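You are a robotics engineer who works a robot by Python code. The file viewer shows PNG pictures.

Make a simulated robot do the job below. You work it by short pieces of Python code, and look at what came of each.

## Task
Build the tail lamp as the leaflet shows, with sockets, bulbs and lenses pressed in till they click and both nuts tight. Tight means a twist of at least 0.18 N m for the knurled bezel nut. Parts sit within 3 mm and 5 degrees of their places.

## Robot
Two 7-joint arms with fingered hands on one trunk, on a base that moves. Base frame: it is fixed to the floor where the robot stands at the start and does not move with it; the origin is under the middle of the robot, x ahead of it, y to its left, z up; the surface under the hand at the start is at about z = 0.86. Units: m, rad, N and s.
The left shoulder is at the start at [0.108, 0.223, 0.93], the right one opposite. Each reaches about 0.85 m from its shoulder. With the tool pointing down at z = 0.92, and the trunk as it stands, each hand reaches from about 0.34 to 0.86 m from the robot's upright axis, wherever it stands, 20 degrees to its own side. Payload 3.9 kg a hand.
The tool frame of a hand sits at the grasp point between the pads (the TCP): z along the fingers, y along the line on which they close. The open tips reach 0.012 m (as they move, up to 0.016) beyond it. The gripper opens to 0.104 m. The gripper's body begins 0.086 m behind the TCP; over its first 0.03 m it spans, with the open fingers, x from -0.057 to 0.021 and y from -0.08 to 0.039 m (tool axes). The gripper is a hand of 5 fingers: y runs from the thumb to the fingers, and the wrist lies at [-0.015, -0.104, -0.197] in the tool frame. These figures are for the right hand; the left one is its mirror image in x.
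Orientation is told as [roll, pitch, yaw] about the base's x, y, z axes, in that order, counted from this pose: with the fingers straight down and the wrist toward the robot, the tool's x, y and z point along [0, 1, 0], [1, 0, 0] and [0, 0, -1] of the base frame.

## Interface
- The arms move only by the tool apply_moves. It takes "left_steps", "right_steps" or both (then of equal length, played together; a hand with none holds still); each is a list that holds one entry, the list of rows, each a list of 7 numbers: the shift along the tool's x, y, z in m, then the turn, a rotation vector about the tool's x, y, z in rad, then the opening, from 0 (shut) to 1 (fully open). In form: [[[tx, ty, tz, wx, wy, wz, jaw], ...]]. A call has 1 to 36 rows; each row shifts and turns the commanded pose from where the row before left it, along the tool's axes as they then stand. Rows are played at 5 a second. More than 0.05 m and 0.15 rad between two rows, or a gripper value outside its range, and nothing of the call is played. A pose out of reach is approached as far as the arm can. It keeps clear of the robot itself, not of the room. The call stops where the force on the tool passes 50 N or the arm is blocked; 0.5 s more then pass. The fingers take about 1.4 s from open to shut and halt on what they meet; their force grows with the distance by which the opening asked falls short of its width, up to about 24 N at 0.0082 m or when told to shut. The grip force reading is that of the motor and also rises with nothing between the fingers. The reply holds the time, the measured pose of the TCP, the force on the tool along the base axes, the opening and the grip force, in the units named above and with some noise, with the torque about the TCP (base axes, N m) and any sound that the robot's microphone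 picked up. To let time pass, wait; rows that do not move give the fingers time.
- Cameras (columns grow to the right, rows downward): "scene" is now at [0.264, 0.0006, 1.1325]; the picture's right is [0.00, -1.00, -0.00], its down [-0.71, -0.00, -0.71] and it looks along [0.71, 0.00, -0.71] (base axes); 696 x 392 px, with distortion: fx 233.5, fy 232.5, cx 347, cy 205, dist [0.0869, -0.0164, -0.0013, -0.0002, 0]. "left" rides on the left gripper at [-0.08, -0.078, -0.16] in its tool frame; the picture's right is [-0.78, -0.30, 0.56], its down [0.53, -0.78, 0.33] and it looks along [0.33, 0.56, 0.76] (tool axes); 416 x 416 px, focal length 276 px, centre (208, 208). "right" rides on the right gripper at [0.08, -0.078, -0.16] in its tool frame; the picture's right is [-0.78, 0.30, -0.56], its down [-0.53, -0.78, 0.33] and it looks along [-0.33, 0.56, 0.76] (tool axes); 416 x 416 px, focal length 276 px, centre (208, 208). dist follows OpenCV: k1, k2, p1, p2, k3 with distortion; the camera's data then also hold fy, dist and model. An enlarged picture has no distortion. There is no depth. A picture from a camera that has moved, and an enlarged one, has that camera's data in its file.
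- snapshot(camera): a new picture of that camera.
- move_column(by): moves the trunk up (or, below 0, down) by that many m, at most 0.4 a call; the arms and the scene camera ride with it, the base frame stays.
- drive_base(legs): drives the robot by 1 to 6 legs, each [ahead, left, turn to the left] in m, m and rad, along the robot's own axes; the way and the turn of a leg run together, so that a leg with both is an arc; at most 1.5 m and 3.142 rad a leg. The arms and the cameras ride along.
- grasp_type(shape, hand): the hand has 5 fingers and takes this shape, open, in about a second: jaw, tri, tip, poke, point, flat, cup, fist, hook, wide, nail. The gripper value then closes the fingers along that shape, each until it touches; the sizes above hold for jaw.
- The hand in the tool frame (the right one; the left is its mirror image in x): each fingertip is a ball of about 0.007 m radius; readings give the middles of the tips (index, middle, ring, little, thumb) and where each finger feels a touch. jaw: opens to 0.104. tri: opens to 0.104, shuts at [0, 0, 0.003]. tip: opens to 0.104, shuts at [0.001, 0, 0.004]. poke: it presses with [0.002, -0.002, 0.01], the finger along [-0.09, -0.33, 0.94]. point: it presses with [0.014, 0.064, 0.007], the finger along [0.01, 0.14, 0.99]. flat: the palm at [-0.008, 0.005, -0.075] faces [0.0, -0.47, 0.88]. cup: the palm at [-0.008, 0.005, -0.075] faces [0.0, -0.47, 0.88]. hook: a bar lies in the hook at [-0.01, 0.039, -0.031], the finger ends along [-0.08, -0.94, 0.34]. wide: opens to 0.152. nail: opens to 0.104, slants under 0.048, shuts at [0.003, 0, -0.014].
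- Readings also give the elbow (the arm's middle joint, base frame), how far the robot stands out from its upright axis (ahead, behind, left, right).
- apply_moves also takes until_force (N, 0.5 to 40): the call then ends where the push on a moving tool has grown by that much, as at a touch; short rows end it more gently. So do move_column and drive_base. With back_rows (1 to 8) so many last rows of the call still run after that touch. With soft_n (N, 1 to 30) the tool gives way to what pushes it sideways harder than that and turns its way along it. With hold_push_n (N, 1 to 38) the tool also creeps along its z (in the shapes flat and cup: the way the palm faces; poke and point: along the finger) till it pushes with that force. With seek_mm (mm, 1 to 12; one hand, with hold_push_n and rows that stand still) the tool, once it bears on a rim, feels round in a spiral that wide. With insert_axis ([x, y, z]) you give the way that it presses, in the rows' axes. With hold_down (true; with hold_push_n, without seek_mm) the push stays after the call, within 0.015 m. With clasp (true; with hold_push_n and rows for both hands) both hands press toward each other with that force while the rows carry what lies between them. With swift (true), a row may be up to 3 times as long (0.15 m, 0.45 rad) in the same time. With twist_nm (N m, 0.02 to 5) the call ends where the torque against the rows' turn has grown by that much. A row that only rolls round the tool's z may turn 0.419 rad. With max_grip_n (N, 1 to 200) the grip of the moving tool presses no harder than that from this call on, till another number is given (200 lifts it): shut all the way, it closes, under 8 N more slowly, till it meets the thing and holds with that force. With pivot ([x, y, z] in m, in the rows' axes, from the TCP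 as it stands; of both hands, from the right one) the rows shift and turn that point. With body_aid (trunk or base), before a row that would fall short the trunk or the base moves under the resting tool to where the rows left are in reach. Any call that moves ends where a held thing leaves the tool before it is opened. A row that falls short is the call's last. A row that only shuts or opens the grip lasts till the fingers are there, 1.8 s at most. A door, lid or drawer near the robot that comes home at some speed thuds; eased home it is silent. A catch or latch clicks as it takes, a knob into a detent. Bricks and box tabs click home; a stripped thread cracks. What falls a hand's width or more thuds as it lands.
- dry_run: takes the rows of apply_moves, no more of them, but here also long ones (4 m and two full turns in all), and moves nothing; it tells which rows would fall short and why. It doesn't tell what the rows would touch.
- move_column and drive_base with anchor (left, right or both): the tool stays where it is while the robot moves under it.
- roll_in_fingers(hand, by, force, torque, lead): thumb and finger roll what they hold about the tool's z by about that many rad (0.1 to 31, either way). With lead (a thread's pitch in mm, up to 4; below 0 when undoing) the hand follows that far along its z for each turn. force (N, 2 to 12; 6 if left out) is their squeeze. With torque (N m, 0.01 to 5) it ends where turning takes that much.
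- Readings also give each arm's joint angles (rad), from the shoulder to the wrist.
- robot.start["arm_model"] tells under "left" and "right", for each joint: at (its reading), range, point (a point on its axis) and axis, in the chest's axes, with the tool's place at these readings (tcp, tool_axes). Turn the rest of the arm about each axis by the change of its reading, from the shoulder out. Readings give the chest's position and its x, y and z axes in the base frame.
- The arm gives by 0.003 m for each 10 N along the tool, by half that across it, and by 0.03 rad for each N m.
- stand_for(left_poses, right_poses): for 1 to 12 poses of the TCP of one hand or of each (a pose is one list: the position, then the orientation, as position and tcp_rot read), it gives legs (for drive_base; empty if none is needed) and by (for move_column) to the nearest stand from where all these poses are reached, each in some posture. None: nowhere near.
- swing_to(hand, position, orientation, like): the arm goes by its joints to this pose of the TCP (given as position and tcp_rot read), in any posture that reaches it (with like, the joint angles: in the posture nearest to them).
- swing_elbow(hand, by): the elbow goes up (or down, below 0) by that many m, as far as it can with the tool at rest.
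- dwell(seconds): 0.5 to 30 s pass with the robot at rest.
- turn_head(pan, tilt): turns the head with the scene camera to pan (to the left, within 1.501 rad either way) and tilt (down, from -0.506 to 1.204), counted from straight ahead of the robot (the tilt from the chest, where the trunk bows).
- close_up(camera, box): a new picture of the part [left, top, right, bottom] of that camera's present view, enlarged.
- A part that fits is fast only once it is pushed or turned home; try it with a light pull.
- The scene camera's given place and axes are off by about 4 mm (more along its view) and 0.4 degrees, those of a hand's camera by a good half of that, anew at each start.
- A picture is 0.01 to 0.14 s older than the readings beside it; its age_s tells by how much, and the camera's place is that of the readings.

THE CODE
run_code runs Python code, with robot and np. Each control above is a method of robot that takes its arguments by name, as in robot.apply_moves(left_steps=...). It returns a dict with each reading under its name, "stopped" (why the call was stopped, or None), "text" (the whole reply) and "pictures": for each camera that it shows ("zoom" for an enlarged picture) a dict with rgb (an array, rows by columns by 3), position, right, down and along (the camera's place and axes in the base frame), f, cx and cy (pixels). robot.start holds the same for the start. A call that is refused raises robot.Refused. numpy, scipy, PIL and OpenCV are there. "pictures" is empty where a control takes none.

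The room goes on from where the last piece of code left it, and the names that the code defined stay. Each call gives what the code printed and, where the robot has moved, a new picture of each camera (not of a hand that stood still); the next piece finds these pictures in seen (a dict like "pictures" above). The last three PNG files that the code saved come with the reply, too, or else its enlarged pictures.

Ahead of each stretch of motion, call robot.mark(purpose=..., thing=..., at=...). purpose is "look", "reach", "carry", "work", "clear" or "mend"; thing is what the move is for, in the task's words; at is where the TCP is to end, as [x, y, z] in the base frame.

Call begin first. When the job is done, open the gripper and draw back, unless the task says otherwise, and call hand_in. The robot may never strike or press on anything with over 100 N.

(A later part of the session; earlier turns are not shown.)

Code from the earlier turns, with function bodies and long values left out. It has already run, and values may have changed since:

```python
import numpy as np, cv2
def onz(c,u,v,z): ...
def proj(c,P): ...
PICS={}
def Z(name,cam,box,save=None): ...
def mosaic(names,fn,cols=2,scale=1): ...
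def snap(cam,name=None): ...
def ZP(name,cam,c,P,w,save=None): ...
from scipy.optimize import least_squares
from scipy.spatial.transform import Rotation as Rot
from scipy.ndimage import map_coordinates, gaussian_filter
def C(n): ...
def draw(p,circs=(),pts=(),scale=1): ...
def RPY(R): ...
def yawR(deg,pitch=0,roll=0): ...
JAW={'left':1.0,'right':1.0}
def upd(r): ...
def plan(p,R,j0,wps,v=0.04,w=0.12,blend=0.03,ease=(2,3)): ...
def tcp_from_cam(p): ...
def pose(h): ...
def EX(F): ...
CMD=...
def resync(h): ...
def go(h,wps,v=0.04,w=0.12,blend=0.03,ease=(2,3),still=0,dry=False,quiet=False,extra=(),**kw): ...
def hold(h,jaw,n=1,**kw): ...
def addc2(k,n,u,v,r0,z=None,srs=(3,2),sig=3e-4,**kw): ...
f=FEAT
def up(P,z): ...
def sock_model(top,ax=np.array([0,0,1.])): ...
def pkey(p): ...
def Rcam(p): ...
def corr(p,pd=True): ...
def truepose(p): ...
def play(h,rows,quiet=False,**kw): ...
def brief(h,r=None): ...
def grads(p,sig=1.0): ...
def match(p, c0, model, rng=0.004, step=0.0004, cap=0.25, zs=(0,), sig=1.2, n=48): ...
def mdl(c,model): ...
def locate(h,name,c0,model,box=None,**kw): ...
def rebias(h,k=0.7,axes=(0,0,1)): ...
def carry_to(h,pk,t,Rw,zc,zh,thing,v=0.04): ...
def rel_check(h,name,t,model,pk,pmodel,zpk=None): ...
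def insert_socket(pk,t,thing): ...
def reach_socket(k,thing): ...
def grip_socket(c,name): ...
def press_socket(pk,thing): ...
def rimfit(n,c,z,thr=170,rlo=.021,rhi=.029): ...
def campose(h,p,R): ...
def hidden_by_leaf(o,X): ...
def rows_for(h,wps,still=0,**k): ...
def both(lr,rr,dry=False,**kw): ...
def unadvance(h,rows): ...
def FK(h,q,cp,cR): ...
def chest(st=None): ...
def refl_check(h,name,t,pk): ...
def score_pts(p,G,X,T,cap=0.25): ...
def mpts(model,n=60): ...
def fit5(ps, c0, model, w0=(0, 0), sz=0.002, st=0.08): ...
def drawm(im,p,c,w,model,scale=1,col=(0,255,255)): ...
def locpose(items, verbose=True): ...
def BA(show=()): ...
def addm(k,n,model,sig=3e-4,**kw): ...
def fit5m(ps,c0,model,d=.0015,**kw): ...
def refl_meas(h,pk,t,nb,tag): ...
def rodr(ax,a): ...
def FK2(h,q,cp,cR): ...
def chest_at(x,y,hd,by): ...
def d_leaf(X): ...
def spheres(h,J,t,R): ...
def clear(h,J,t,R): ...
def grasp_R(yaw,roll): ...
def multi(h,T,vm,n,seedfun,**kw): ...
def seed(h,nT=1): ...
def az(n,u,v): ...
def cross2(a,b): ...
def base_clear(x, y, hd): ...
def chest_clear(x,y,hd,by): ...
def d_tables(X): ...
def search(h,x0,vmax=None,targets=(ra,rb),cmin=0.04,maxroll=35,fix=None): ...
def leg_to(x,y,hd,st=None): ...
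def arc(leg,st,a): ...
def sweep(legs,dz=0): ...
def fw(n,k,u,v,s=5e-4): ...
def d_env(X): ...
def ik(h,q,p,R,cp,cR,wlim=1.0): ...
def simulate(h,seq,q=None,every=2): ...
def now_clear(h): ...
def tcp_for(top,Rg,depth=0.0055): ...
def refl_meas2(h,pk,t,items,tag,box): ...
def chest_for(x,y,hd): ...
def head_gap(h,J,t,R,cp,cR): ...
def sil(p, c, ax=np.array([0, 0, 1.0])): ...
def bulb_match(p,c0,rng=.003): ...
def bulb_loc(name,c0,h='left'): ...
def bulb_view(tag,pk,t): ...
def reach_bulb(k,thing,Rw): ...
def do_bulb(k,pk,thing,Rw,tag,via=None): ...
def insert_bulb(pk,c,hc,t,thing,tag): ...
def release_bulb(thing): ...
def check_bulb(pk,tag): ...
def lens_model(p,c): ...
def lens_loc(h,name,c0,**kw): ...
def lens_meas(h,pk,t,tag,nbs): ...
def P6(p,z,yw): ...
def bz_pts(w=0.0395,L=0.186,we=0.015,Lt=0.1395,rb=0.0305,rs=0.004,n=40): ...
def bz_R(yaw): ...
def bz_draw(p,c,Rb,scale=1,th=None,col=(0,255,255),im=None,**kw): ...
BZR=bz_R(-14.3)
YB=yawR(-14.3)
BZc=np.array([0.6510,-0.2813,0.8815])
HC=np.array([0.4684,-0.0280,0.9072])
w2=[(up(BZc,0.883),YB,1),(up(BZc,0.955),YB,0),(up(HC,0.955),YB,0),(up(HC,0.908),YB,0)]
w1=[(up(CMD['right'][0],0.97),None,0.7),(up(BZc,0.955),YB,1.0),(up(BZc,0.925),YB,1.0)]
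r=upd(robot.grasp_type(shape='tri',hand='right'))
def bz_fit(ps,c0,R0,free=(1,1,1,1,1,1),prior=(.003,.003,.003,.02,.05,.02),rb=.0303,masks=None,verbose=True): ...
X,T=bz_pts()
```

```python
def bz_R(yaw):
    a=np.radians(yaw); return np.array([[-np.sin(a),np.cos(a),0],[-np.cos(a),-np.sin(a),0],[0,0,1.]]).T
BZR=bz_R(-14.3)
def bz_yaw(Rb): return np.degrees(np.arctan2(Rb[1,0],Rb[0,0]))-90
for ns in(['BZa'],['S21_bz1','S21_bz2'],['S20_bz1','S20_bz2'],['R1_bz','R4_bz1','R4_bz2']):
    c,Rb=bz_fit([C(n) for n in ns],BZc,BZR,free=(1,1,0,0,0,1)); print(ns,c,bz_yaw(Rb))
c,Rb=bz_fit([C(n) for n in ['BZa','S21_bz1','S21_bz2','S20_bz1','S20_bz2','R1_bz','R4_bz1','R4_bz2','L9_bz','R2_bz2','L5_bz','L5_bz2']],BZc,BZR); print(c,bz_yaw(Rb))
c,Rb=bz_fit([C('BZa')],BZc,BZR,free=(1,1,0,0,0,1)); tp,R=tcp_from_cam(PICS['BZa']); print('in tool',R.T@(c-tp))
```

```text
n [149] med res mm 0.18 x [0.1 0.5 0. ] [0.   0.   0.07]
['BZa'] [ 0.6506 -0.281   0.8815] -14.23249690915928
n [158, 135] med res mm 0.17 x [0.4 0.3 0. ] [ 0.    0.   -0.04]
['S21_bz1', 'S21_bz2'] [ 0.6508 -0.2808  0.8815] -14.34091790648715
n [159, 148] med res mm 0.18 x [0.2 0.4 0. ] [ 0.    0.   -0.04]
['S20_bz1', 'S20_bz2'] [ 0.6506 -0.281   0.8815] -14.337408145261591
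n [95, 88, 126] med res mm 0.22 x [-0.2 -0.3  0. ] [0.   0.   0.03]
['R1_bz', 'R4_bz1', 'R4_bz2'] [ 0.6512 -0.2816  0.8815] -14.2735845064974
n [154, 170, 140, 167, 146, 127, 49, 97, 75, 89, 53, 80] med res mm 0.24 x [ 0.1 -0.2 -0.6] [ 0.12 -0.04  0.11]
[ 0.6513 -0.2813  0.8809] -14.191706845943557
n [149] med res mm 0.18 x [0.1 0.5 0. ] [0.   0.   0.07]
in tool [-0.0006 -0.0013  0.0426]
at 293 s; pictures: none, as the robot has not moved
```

```python
BZc=np.array([0.6508,-0.2811,0.8812])
r=go('right',[(np.array([0.6516,-0.2815,0.8828]),YB,0.95)],v=0.018,ease=(1,3),still=1,until_force=5)
Z('BZb','right',[0,60,300,360]); 
c,Rb=bz_fit([C('BZb')],BZc,BZR,free=(1,1,1,0,0,1)); tp,R=tcp_from_cam(PICS['BZb']); print('in tool',R.T@(c-tp),c,bz_yaw(Rb)); print(r['right_fingertips'])
ps=corr(ZP('BZbs','scene',corr(snap('scene')),BZc,150))
mosaic([bz_draw(C('BZb'),c,Rb,1.5,rb=.0303),bz_draw(ps,BZc,BZR,1.2,th=.004,rb=.0303)],'a.png',2)
```

```text
right t 296.9 pos [0.654, -0.2808, 0.8781] rot [0.004, 0.0, -0.252] F [-0.2, -0.2, -0.4] T [-0.02, -0.01, -0.02] w 0.0959 gf 0.0 tips [[0.0089, 0.0556, 0.0032], [0.0004, -0.0583, 0.0017]]
   now [ 0.653  -0.2808  0.8811] err mm [ 1.4  0.7 -1.7] rot err [ 0.004  0.001 -0.003]
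n [161] med res mm 0.16 x [-0.1 -1.  -1.6] [ 0.    0.   -0.09]
in tool [-0.0009 -0.001   0.0015] [ 0.6517 -0.2814  0.8796] -14.389810271577275
[[0.0089, 0.0556, 0.0032], [-0.0091, 0.0569, 0.0044], [-0.0257, -0.0068, -0.0552], [-0.0362, -0.0084, -0.0616], [0.0004, -0.0583, 0.0017]]
at 297 s; pictures: scene, right, a.png
```

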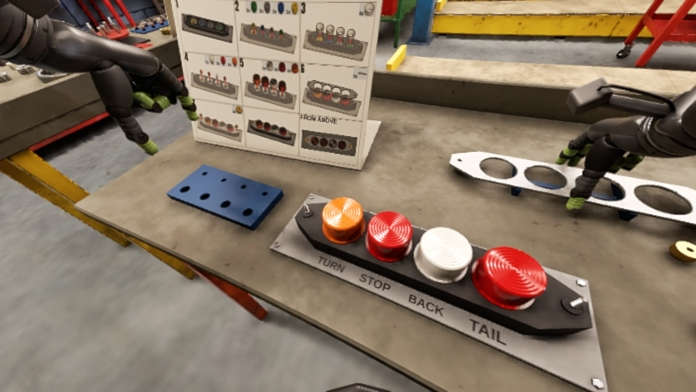

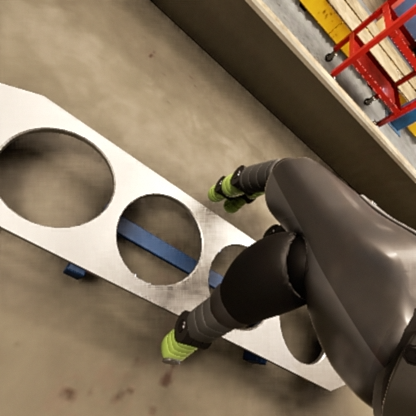

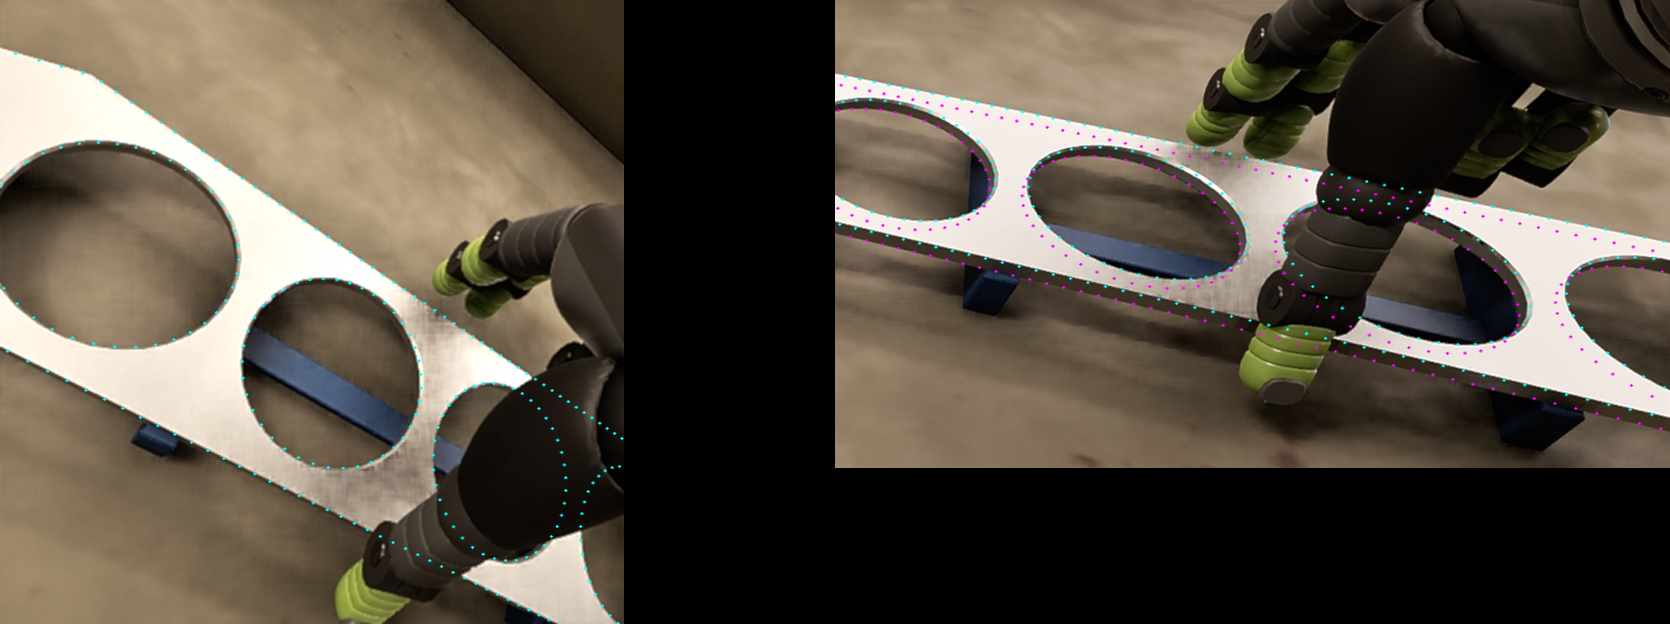

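```python
r=hold('right',0,1,max_grip_n=16); print(r['right_fingertips'])
Z('BZc','right',[0,60,300,360]); 
c,Rb=bz_fit([C('BZc')],BZc,BZR); tp,R=tcp_from_cam(PICS['BZc']); print('in tool',R.T@(c-tp),c,bz_yaw(Rb))
ps=corr(ZP('BZcs','scene',corr(snap('scene')),BZc,150))
mosaic([bz_draw(C('BZc'),c,Rb,1.5,rb=.0303),bz_draw(ps,BZc,BZR,1.2,th=.004,rb=.0303)],'a.png',2)
```

```text
right t 299.0 pos [0.6541, -0.2807, 0.8777] rot [0.004, 0.0, -0.252] F [-0.4, 0.0, 0.3] T [-0.02, 0.05, 0.01] w 0.0761 gf 16.5 tips [[0.0077, 0.038, 0.0032], [-0.0002, -0.0496, 0.0039]]
   | right_mean force: [0.07, -0.09, 0.04]
   | right_touch: [[0.0081, 0.034, 0.0031], [-0.0082, 0.0338, 0.0029], -, -, [-0.0004, -0.0434, -0.0008]]
   now [ 0.653  -0.2808  0.8807] err mm [ 1.4  0.7 -2.1] rot err [ 0.005  0.002 -0.003]
[[0.0077, 0.038, 0.0032], [-0.0075, 0.0377, 0.0037], [-0.025, -0.0069, -0.0608], [-0.036, -0.0079, -0.0675], [-0.0002, -0.0496, 0.0039]]
n [147] med res mm 0.19 x [ 0.2  1.7 -1.3] [ 0.5  -0.16 -0.25]
in tool [-0.0007 -0.0037  0.0008] [ 0.6492 -0.2805  0.8799] -14.546602596981671
at 299 s; pictures: scene, right, a.png
```

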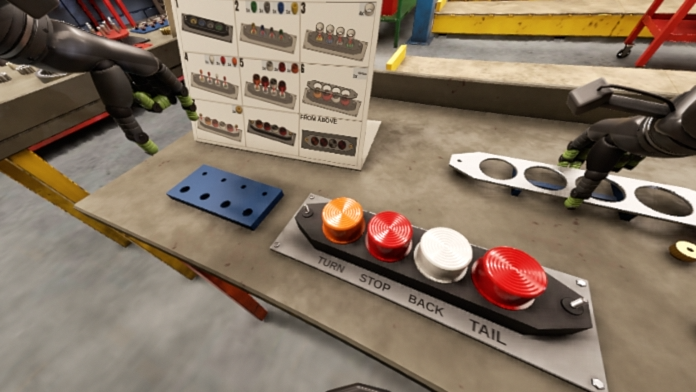

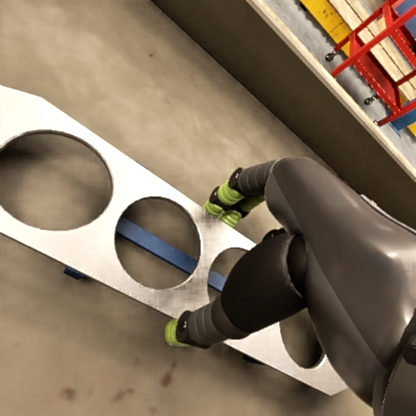

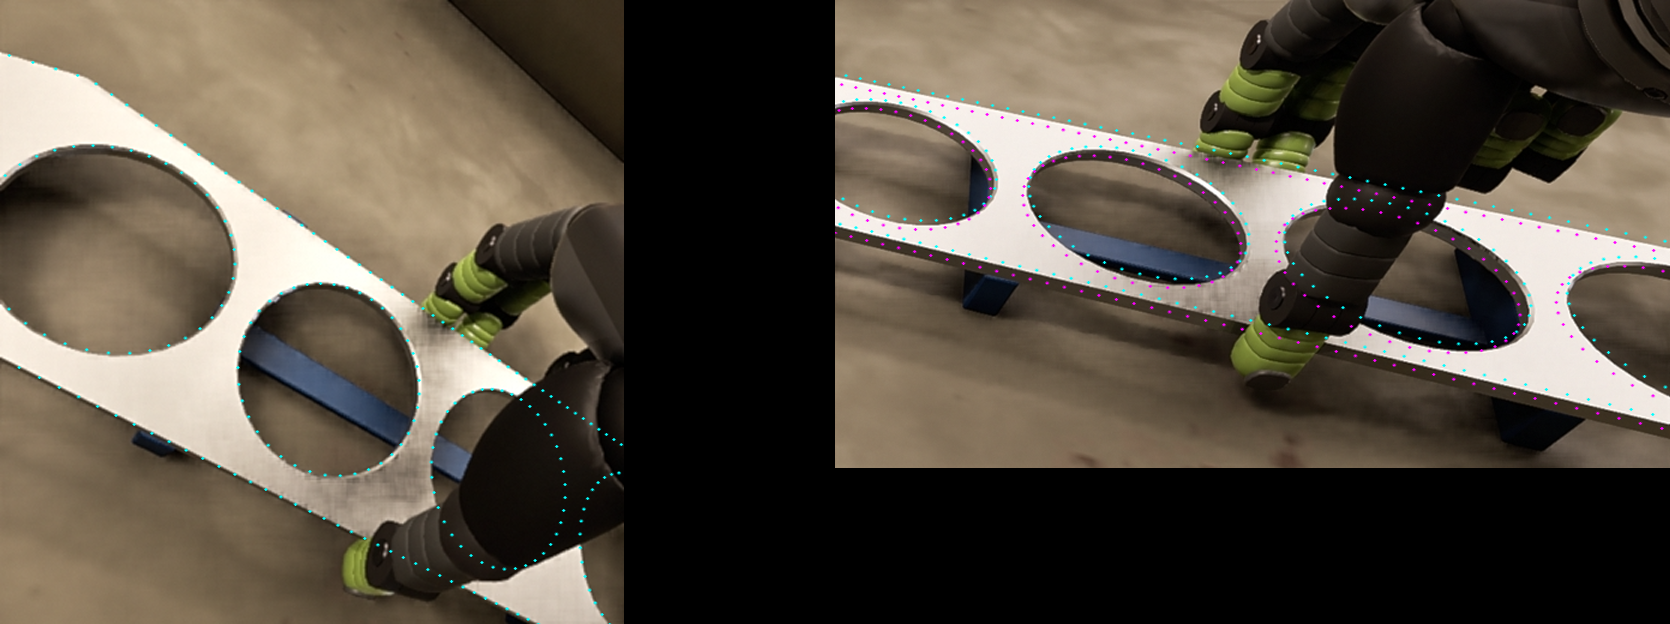

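```python
robot.mark(purpose='carry',thing='bezel onto the lamp',at=[0.472,-0.028,0.9075])
r=go('right',[(up(CMD['right'][0],0.902),None,0)],v=0.008,ease=(1,1),still=2); print(r['right_fingertips'])
Z('BZd','right',[0,60,300,360]); tp,R=tcp_from_cam(PICS['BZd'])
tB=np.array([-0.0007,-0.0037,0.0008]); RB=YB.T@BZR
ps0=corr(snap('scene')); ZP('BZds1','scene',ps0,tp+0.11*BZR[:,0],150); ZP('BZds2','scene',ps0,tp-0.11*BZR[:,0],150)
c,Rb=bz_fit([C('BZd')],tp+R@tB,R@RB); print('in tool',R.T@(c-tp),c,bz_yaw(Rb),'tilt',np.degrees(Rb[2,:2]))
c2,Rb2=bz_fit([C('BZds1'),C('BZds2')],c,Rb); print('scene',c2,bz_yaw(Rb2),'tilt',np.degrees(Rb2[2,:2]))
mosaic([bz_draw(C('BZd'),c,Rb,1.2,rb=.0303),bz_draw(C('BZds1'),c2,Rb2,1.1,rb=.0303),bz_draw(C('BZds2'),c2,Rb2,1.1,rb=.0303)],'a.png',2)
```

```text
right t 300.4 pos [0.6533, -0.2816, 0.8987] rot [0.004, 0.0, -0.252] F [-0.2, 0.4, -2.4] T [-0.03, -0.02, -0.03] w 0.0757 gf 16.2 tips [[0.0077, 0.038, 0.0032], [-0.0002, -0.0496, 0.0039]]
   | right_mean force: [0.18, -0.33, -2.04]
   | right_touch: [[0.0087, 0.0347, 0.002], [-0.0077, 0.0339, 0.0028], -, -, [0.0001, -0.0437, -0.0003]]
   now [ 0.6518 -0.2805  0.9016] err mm [ 0.2  1.  -0.4] rot err [ 0.005  0.001 -0.001]
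[[0.0077, 0.038, 0.0032], [-0.0075, 0.0377, 0.0037], [-0.0248, -0.0053, -0.0654], [-0.0369, -0.0059, -0.0695], [-0.0002, -0.0496, 0.0039]]
n [141] med res mm 0.14 x [-0.   0.2  0.3] [ 0.12 -2.78 -0.09]
in tool [-0.0007 -0.0039  0.0005] [ 0.6478 -0.2802  0.9011] -14.46763134450876 tilt [3.0609 0.2334]
n [150, 132] med res mm 0.15 x [-0.5 -1.5 -0.4] [-0.68  0.16 -0.05]
scene [ 0.6491 -0.281   0.9007] -14.522395720722756 tilt [ 2.8997 -0.439 ]
at 300 s; pictures: scene, right, a.png
```

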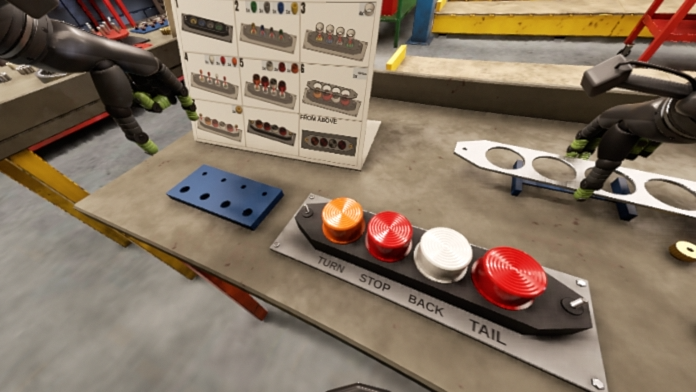

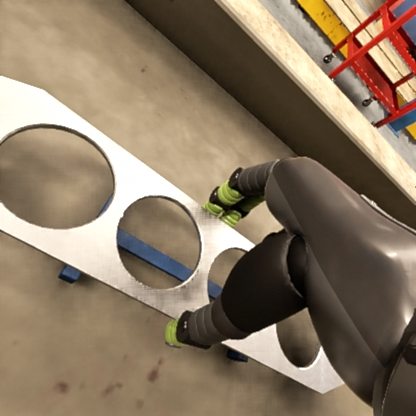

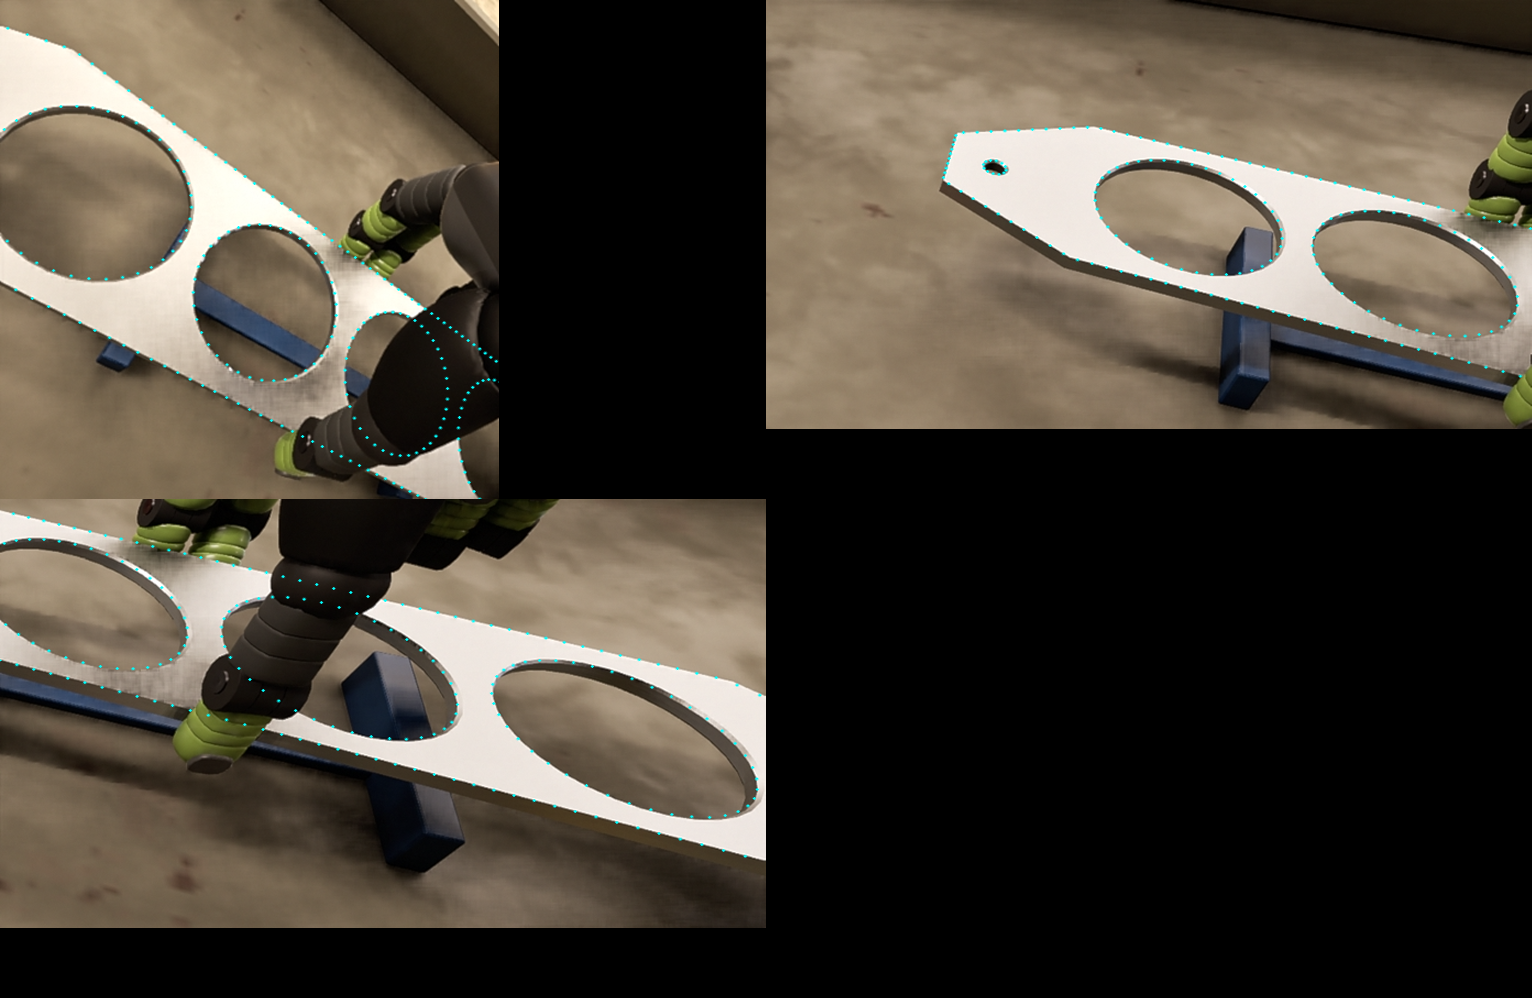

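```python
RB=R.T@Rb; tB=R.T@(c-tp); HR=bz_R(-14.36)
RH=HR@RB.T; print(RPY(RH),tB)
tg=HC-RH@tB; print(tg)
wr=[(up(CMD['right'][0],0.962),None,0),(up(tg,0.965)+[.02,-.028,0],RH,0),(up(tg,0.955),RH,0)]
go('right',wr,v=0.028,blend=[.04,.025],ease=(4,5),dry=True)
r=go('right',wr,v=0.028,blend=[.04,.025],ease=(4,5),still=2); print(r['right_fingertips'])
```

```text
[-0.0485 -0.0021 -0.2491] [-0.0007 -0.0039  0.0005]
[ 0.4724 -0.0283  0.9076]
18 rows: every row is in reach
right fingertips at the last pose, as now bent (base frame): [[0.512, -0.029, 0.948], [0.508, -0.045, 0.949], [0.463, -0.047, 1.018], [0.459, -0.059, 1.024], [0.426, -0.016, 0.948]]
right t 304.6 pos [0.4721, -0.0272, 0.9526] rot [-0.051, -0.001, -0.25] F [0.2, -0.8, -1.6] T [0.01, 0.02, -0.03] w 0.0668 gf 16.2 tips [[0.0083, 0.0355, 0.0035], [-0.0011, -0.0447, 0.0045]]
   | right_mean force: [0.01, 0.41, -2.03]
   | right_touch: [[0.0096, 0.0376, -0.0099], [-0.0076, 0.0377, -0.012], -, -, [-0.001, -0.0404, -0.0011]]
   now [ 0.4718 -0.0277  0.9558] err mm [-0.6  0.6  0.8] rot err [ 0.001  0.002 -0.   ]
[[0.0083, 0.0355, 0.0035], [-0.0089, 0.0288, 0.0036], [-0.0248, -0.0053, -0.0654], [-0.037, -0.0049, -0.071], [-0.0011, -0.0447, 0.0045]]
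at 305 s; pictures: scene, right
```

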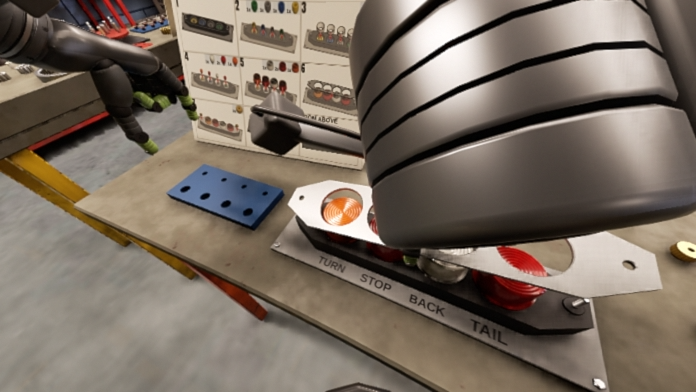

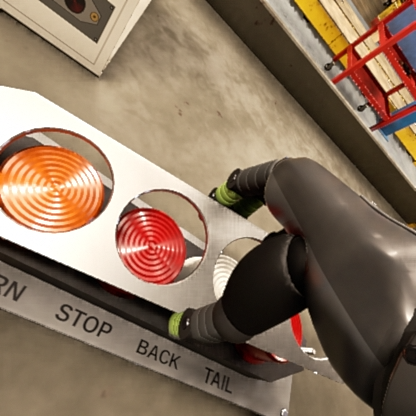

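```python
def bz_meas(tag,c0,R0,show=True,multi=False):
    Z(tag,'right',[0,60,300,360]); tp,R=tcp_from_cam(PICS[tag])
    ps0=corr(snap('scene')); ZP(tag+'s1','scene',ps0,c0+0.125*R0[:,0]-[0,0,.015],130); ZP(tag+'s2','scene',ps0,c0-0.135*R0[:,0]-[0,0,.015],200)
    ps=[C(tag),C(tag+'s1'),C(tag+'s2')]
    c,Rb=c0,R0
    for k in range(3 if multi else 1): c,Rb=bz_fit(ps,c,Rb,prior=(.01,.01,.01,.2,.2,.05))
    print('centre',c,'yaw',round(bz_yaw(Rb),2),'tilt (left end up, near edge up)',np.degrees(Rb[2,:2]).round(2),'in tool',R.T@(c-tp))
    if show: mosaic([bz_draw(ps[0],c,Rb,1.2,rb=.0303),bz_draw(ps[1],c,Rb,1.1,rb=.0303),bz_draw(ps[2],c,Rb,1.1,rb=.0303)],'a.png',2)
    return c,Rb,tp,R
tp,R=pose('right')
c0=tp+R@np.array([-0.0007,-0.002,-0.006]); R0=HR@Rot.from_rotvec([np.radians(-8),0,0]).as_matrix()
c,Rb,tp,R=bz_meas('BZe',c0,R0,multi=True)
```

```text
n [43, 8, 4] med res mm 0.24 x [ 0.3 -0.3 -2.4] [-0.44  0.    0.97]
n [109, 46, 24] med res mm 0.17 x [ 0.2 -1.6  0.7] [-2.14  4.69  2.67]
n [129, 112, 63] med res mm 0.15 x [0.2 0.1 0.9] [ 0.74  1.38 -0.19]
centre [ 0.4717 -0.0272  0.9613] yaw -11.96 tilt (left end up, near edge up) [-6.51 -9.69] in tool [ 0.0002 -0.0001 -0.0055]
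at 305 s; pictures: a.png
```

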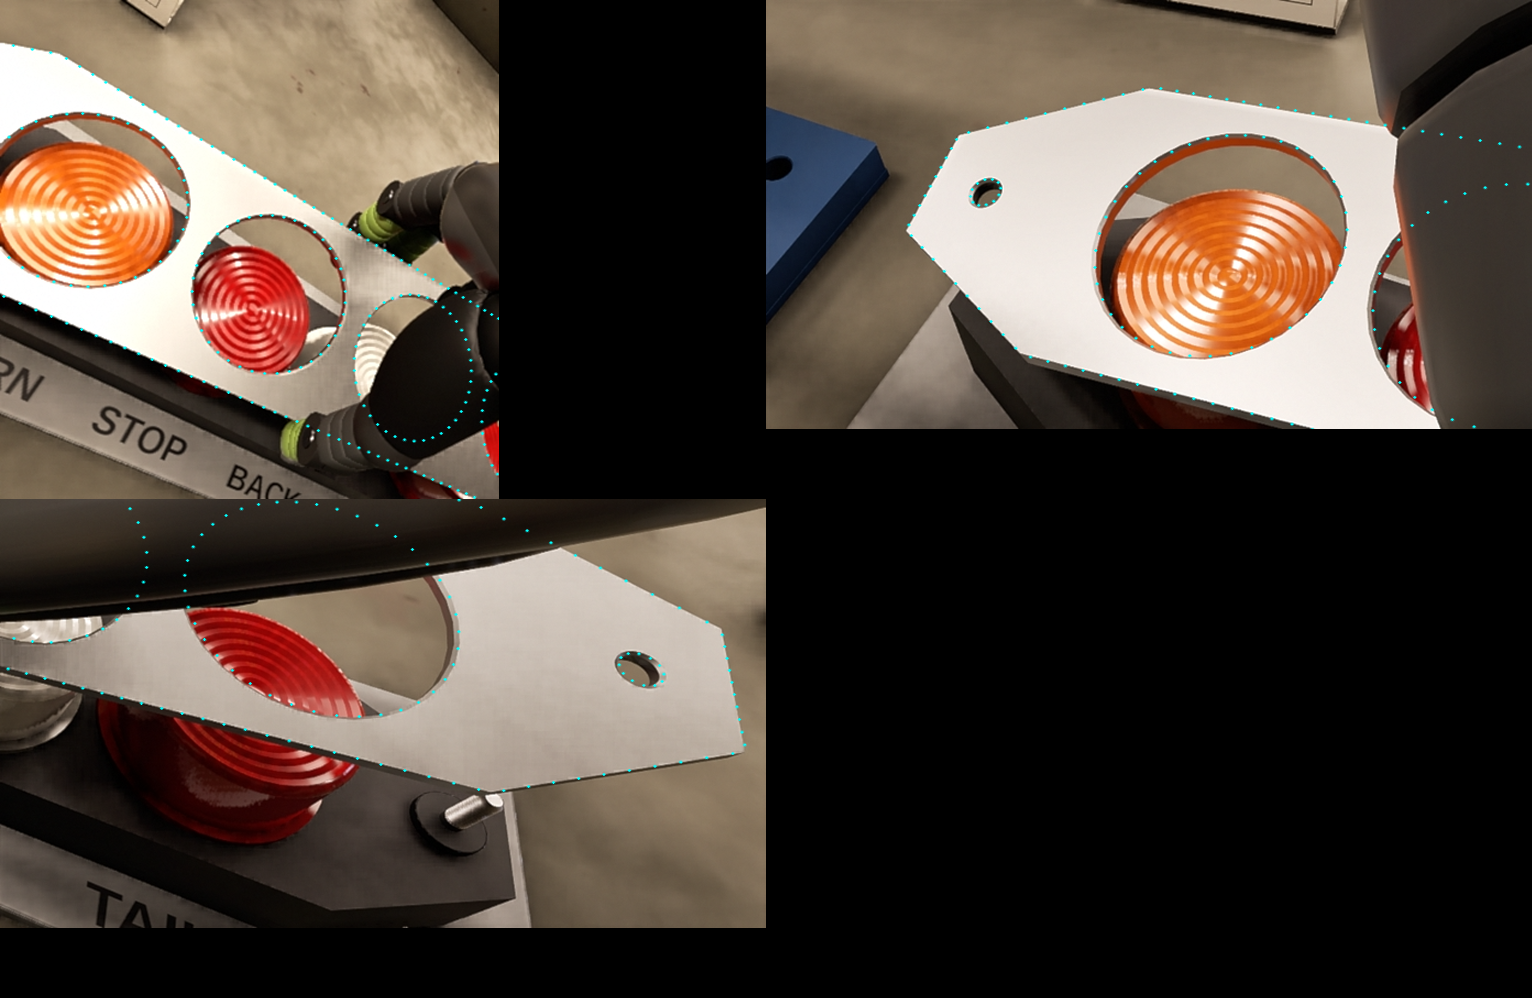

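```python
def bz_target(c,Rb,cz,Rt=None,k=1.0):
    # rigid motion that takes the bezel from (c,Rb) to (HC at height cz, level), applied to the commanded pose
    Rt=HR if Rt is None else Rt
    D=Rot.from_rotvec(k*Rot.from_matrix(Rt@Rb.T).as_rotvec()).as_matrix(); p,R=CMD['right']
    return up(HC,cz)+D@(p-c),D@R
pt,Rt=bz_target(c,Rb,0.956); print(pt,np.degrees(RPY(Rt)))
go('right',[(pt,Rt,0)],v=0.01,w=0.04,ease=(1,2),dry=True)
r=go('right',[(pt,Rt,0)],v=0.01,w=0.04,ease=(1,2),still=2,max_grip_n=9); print(r['right_fingertips'])
c,Rb,tp,R=bz_meas('BZf',up(HC,0.956),HR,multi=True)
```

```text
[ 0.4681 -0.0281  0.9496] [  3.3441   9.9313 -16.7027]
7 rows: every row is in reach
right fingertips at the last pose, as now bent (base frame): [[0.505, -0.029, 0.937], [0.494, -0.044, 0.938], [0.467, -0.057, 1.01], [0.464, -0.069, 1.014], [0.426, -0.015, 0.95]]
right t 306.5 pos [0.4695, -0.0278, 0.9462] rot [0.057, 0.175, -0.29] F [-0.1, -0.6, -2.6] T [0.06, 0.01, -0.01] w 0.0657 gf 9.0 tips [[0.0083, 0.0355, 0.0035], [0.0001, -0.0455, 0.0031]]
   | right_mean force: [0.02, 0.03, -2.06]
   | right_touch: [[0.0097, 0.0366, -0.0105], [-0.0084, 0.0377, -0.0104], -, -, [0.0004, -0.0393, -0.0021]]
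   now [ 0.4682 -0.0265  0.9495] err mm [ 0.1  1.6 -0.1] rot err [0.001 0.003 0.004]
[[0.0083, 0.0355, 0.0035], [-0.0071, 0.0304, 0.0028], [-0.0248, -0.0053, -0.0654], [-0.037, -0.0049, -0.071], [0.0001, -0.0455, 0.0031]]
n [76, 99, 100] med res mm 0.2 x [ 0.2 -0.   1.2] [ 1.64 -1.53 -0.47]
n [76, 100, 100] med res mm 0.2 x [ 0. -0. -0.] [-0.02  0.    0.  ]
n [76, 99, 101] med res mm 0.21 x [0. 0. 0.] [ 0.    0.01 -0.01]
centre [ 0.4685 -0.0278  0.9572] yaw -14.86 tilt (left end up, near edge up) [1.51 1.63] in tool [-0.0007 -0.0007 -0.0077]
at 307 s; pictures: scene, right, a.png
```

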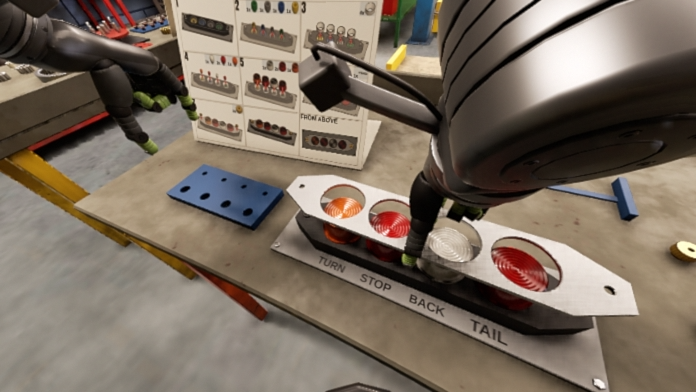

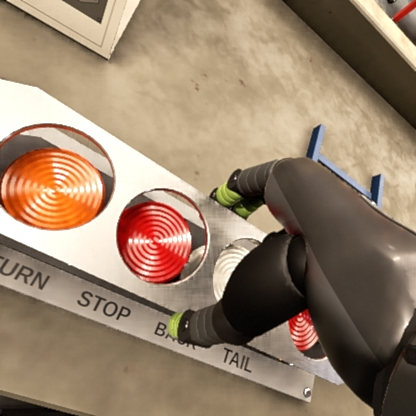

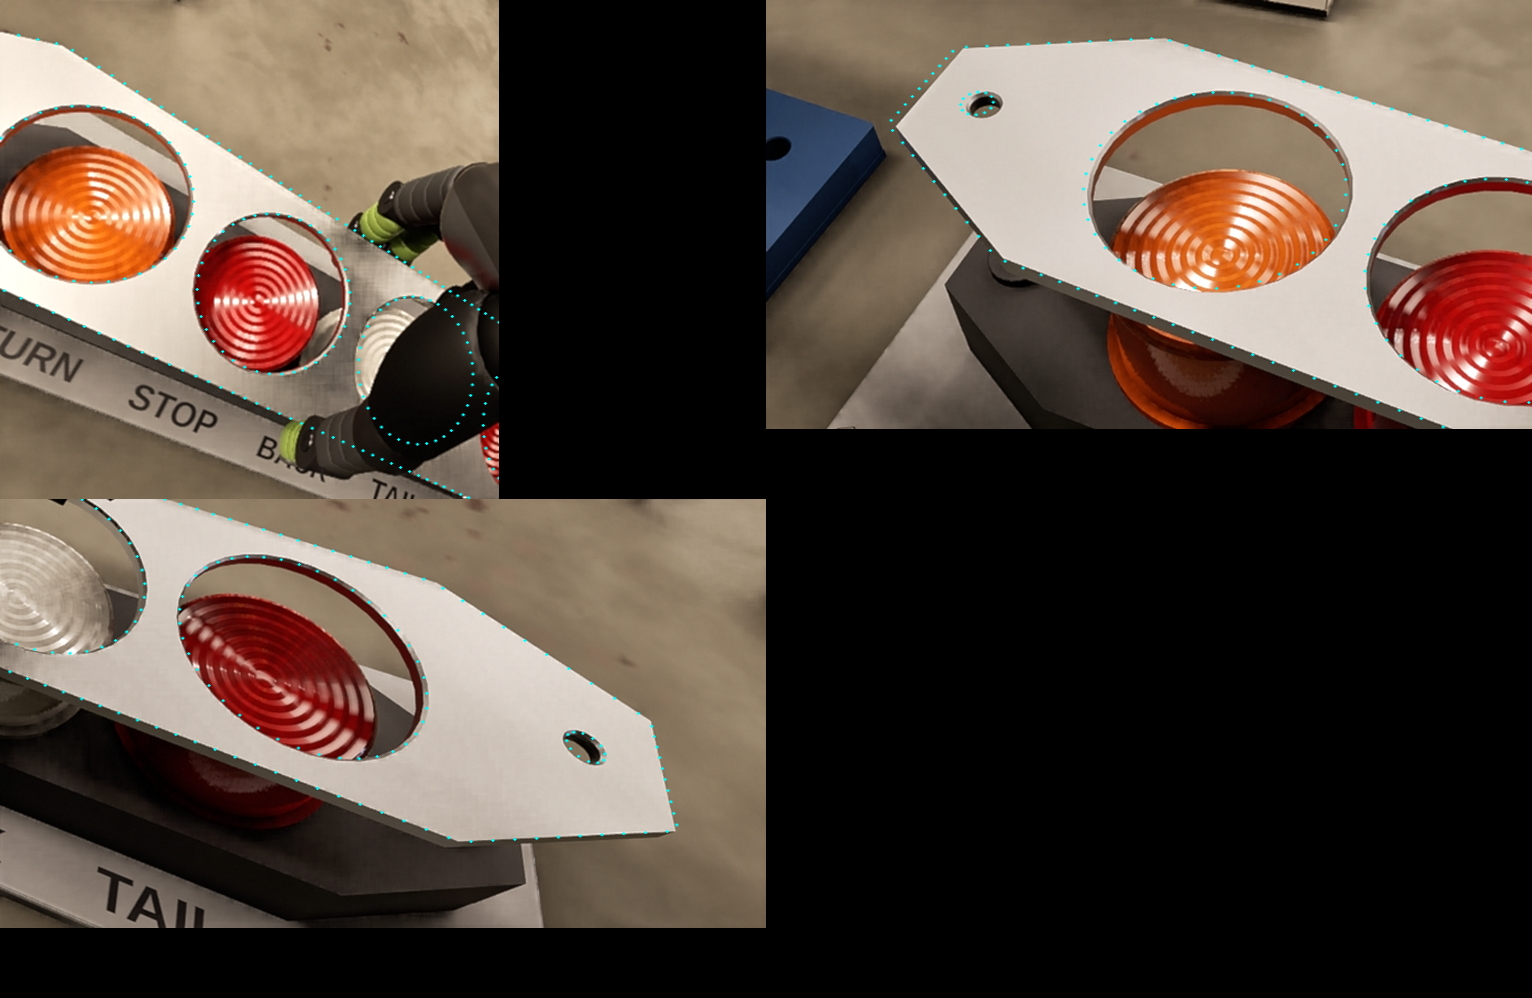

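```python
LC={k:up(f[k],.9349) for k in('hy','hb','hw','hg')}
def lens_crops(tag,w=36):
    out=[]; 
    for cam,keys in(('scene',('hy','hb','hw','hg')),('right',('hy','hb'))):
        p0=corr(snap(cam))
        for k in keys:
            p=corr(ZP(tag+cam[0]+k,cam,p0,LC[k],116 if cam=='scene' else 100)); u,v=proj(p,LC[k])[0]
            im=draw(p,pts=[(u,v)],scale=2); U,V=int(2*u),int(2*v); out.append(np.pad(im,((140,140),(140,140),(0,0)))[V:V+280,U:U+280])
    mosaic(out,'b.png',6)
def ring_centre(p,c0,rmax=.02,rng=.003):
    # centre of the concentric rings on a lens top: gradients are radial there
    g=gaussian_filter(np.sqrt(p['rgb'].astype(float)+4).sum(2),0.7)
    s=np.arange(-rmax-rng,rmax+rng,1e-4); Xg,Yg=np.meshgrid(s,s); W=c0+np.stack([Xg.ravel(),Yg.ravel(),0*Xg.ravel()],1); uv=proj(p,W)
    I=map_coordinates(g,[uv[:,1],uv[:,0]],order=1,mode='nearest').reshape(Xg.shape); I=I-gaussian_filter(I,10)
    I=I/np.sqrt(gaussian_filter(I*I,14)+0.02)
    best=(-1,)
    cx=cy=0
    for R_,S_ in((rng,4e-4),(4e-4,1e-4)):
        for a in cx+np.arange(-R_,R_+1e-9,S_):
            for b in cy+np.arange(-R_,R_+1e-9,S_):
                r=np.hypot(Xg[::2,::2]-a,Yg[::2,::2]-b); m=r<rmax; k=(r[m]/2e-4).astype(int); n=np.bincount(k)+1e-9; mu=np.bincount(k,I[::2,::2][m])/n
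                sc=(mu*mu*n).sum()/n.sum()
                if sc>best[0]: best=(sc,a,b)
        cx,cy=best[1:]
    return c0+[cx,cy,0],best[0]
lens_crops('Bf')
for n in('Bfshy','Bfshb','Bfshw','Bfshg','Bfrhy','Bfrhb'):
    cc,s=ring_centre(C(n),LC[n[-2:]],rmax=.012); print(n,((cc-LC[n[-2:]])*1000).round(1),round(s,2))
```

```text
Bfshy [-0.1  2.8  0. ] 0.19
Bfshb [2.1 1.5 0. ] 0.26
Bfshw [ 0.9 -0.2  0. ] 0.2
Bfshg [ 0.7 -0.2  0. ] 0.3
Bfrhy [1.5 1.9 0. ] 0.18
Bfrhb [-2.2  0.3  0. ] 0.32
at 307 s; pictures: b.png
```

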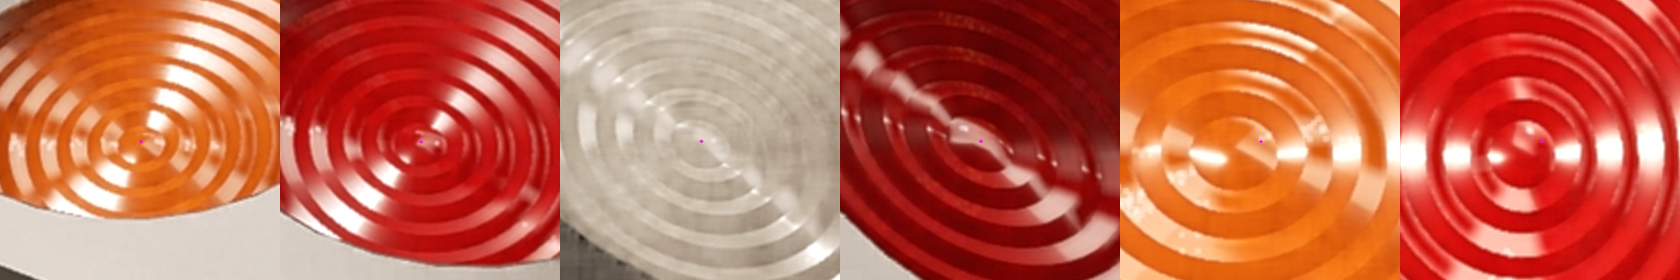

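```python
def shifted(p,d):
    q=dict(p); q['position']=p['position']+d; return q
def off_from(n,k,uv_crop):
    p=C(n); u,v=proj(p,LC[k])[0]; U,V=int(2*u),int(2*v); x=(U-140+uv_crop[0]+.5)/2-.5; y=(V-140+uv_crop[1]+.5)/2-.5
    return onz(p,x,y,.9349)-LC[k]
os_=[off_from(n,n[-2:],uv) for n,uv in(('Bfshy',(142,147)),('Bfshb',(140,144)),('Bfshw',(141,145)),('Bfshg',(139,143)))]
or_=[off_from(n,n[-2:],uv) for n,uv in(('Bfrhy',(114,153)),('Bfrhb',(126,153)))]
print(np.round(os_,4),np.round(or_,4))
ds=-np.mean(os_,0); dr=-np.mean(or_,0)
def rep(c,Rb): print('   off along,across(ahead) mm',round((c-HC)@HR[:,0]*1000,1),round(-(c-HC)@HR[:,1]*1000,1),'z',c[2].round(4),'yaw err',round(bz_yaw(Rb)+14.36,2),'tilt',np.degrees(Rb[2,:2]).round(2))
S=[shifted(C(n),ds) for n in('BZfs1','BZfs2','Bfshb','Bfshw')]; Hh=[shifted(C('BZf'),dr)]
for ps in(S,Hh,S+Hh):
    c1,Rb1=bz_fit(ps,c,Rb,prior=(.01,.01,.01,.2,.2,.05)); rep(c1,Rb1)
mosaic([bz_draw(Hh[0],c1,Rb1,1.2,rb=.0303),bz_draw(S[0],c1,Rb1,1.1,rb=.0303),bz_draw(S[1],c1,Rb1,1.1,rb=.0303)],'a.png',2)
```

```text
[[-0.0008 -0.0003  0.    ]
 [-0.0004  0.      0.    ]
 [-0.0005  0.      0.    ]
 [-0.0003  0.0002  0.    ]] [[-0.0014  0.0014  0.    ]
 [-0.0013  0.0011  0.    ]]
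n [114, 106, 45, 46] med res mm 0.14 x [-1.  -1.7 -1.4] [-0.64 -0.04 -0.03]
   off along,across(ahead) mm -0.7 1.7 z 0.9558 yaw err -0.52 tilt [1.55 0.99]
n [130] med res mm 0.13 x [ 0.2 -1.5 -1.5] [-0.07 -0.04 -0.14]
   off along,across(ahead) mm 0.4 1.5 z 0.9557 yaw err -0.64 tilt [1.54 1.57]
n [123, 108, 50, 37, 126] med res mm 0.19 x [ 0.1 -1.5 -1.2] [-0.42  0.3  -0.29]
   off along,across(ahead) mm 0.3 1.5 z 0.956 yaw err -0.78 tilt [1.2  1.22]
at 307 s; pictures: a.png
```

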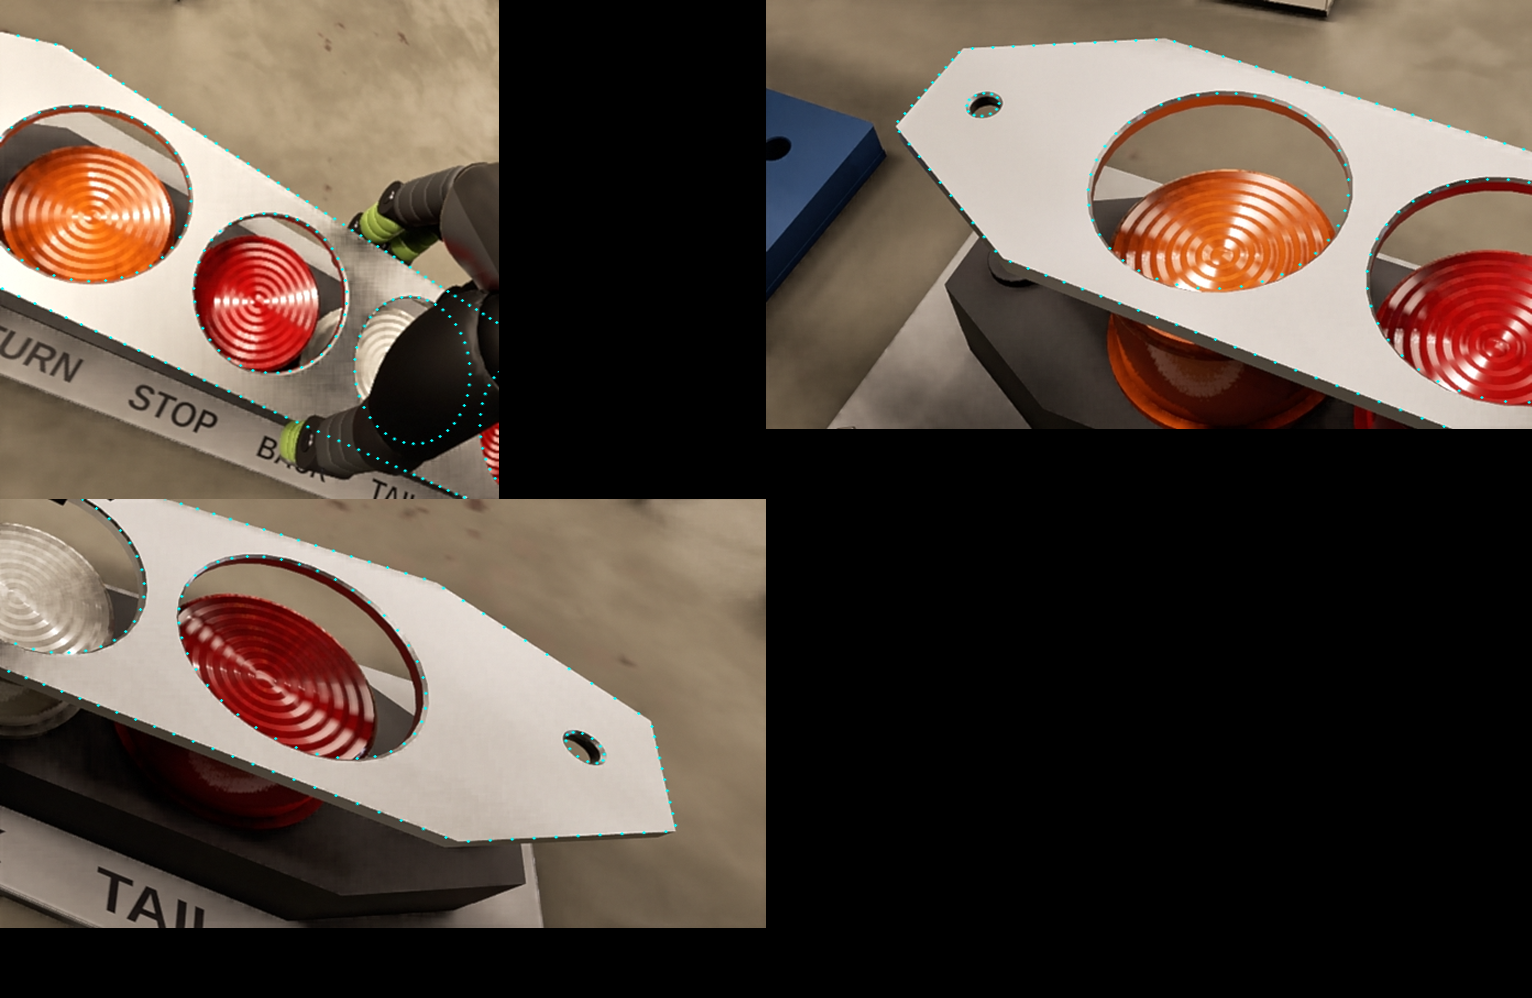

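```python
c=up(HC,0.9558)-0.00155*HR[:,1]; Rb=bz_R(-14.36-0.6)@Rot.from_rotvec(np.radians([1.2,-1.5,0])).as_matrix(); rep(c,Rb)
pt,Rt=bz_target(c,Rb,0.942); print(pt,np.degrees(RPY(Rt)))
r=go('right',[(pt,Rt,0)],v=0.005,w=0.04,ease=(1,2),still=2,until_force=4); print(r['right_fingertips'])
def bz_meas2(tag,cz):
    c0=up(HC,cz); Z(tag,'right',[0,60,300,360]); ps0=corr(snap('scene'))
    ZP(tag+'s1','scene',ps0,c0+0.125*HR[:,0],130); ZP(tag+'s2','scene',ps0,c0-0.135*HR[:,0],200)
    S=[shifted(C(tag+k),ds) for k in('s1','s2')]; Hh=[shifted(C(tag),dr)]; out=[]
    for ps in(S,Hh):
        c1,Rb1=c0,HR
        for k in range(2): c1,Rb1=bz_fit(ps,c1,Rb1,prior=(.01,.01,.01,.2,.2,.05),verbose=k)
        rep(c1,Rb1); out.append((c1,Rb1))
    ims=[]
    for p,(c1,Rb1),sc in((Hh[0],out[1],1.2),(S[0],out[0],1.15),(S[1],out[0],1.15)):
        im=draw(p,pts=proj(p,np.array(list(LC.values()))),scale=sc); ims.append(bz_draw(p,c1,Rb1,sc,im=im,rb=.0303))
    mosaic(ims,'a.png',2); return out
out=bz_meas2('BZg',0.942)
```

```text
off along,across(ahead) mm -0.0 1.5 z 0.9558 yaw err -0.62 tilt [1.5 1.2]
[ 0.4667 -0.0279  0.9358] [  1.8645   8.6831 -16.3421]
right t 308.3 pos [0.468, -0.0278, 0.9323] rot [0.034, 0.155, -0.282] F [0.2, 0.0, -2.5] T [0.0, 0.0, -0.01] w 0.0682 gf 9.1 tips [[0.0083, 0.0355, 0.0035], [0.0, -0.0461, 0.0034]]
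   | right_mean force: [0.33, -0.09, -2.05]
   | right_touch: [[0.0105, 0.0369, -0.0098], [-0.0083, 0.0373, -0.0106], -, -, [-0.0003, -0.0414, -0.0004]]
   now [ 0.4696 -0.0268  0.9351] err mm [ 2.9  1.1 -0.7] rot err [0.004 0.005 0.004]
[[0.0083, 0.0355, 0.0035], [-0.0071, 0.0304, 0.0028], [-0.0248, -0.0053, -0.0654], [-0.037, -0.0049, -0.071], [0.0, -0.0461, 0.0034]]
n [119, 118] med res mm 0.19 x [-0. -0. -0.] [-0. -0.  0.]
   off along,across(ahead) mm 0.5 0.2 z 0.9412 yaw err -0.45 tilt [ 1.22 -0.64]
n [139] med res mm 0.15 x [0. 0. 0.] [-0.02  0.02 -0.02]
   off along,across(ahead) mm 0.6 2.6 z 0.9405 yaw err -0.28 tilt [ 1.52 -0.18]
at 308 s; pictures: scene, right, a.png
```

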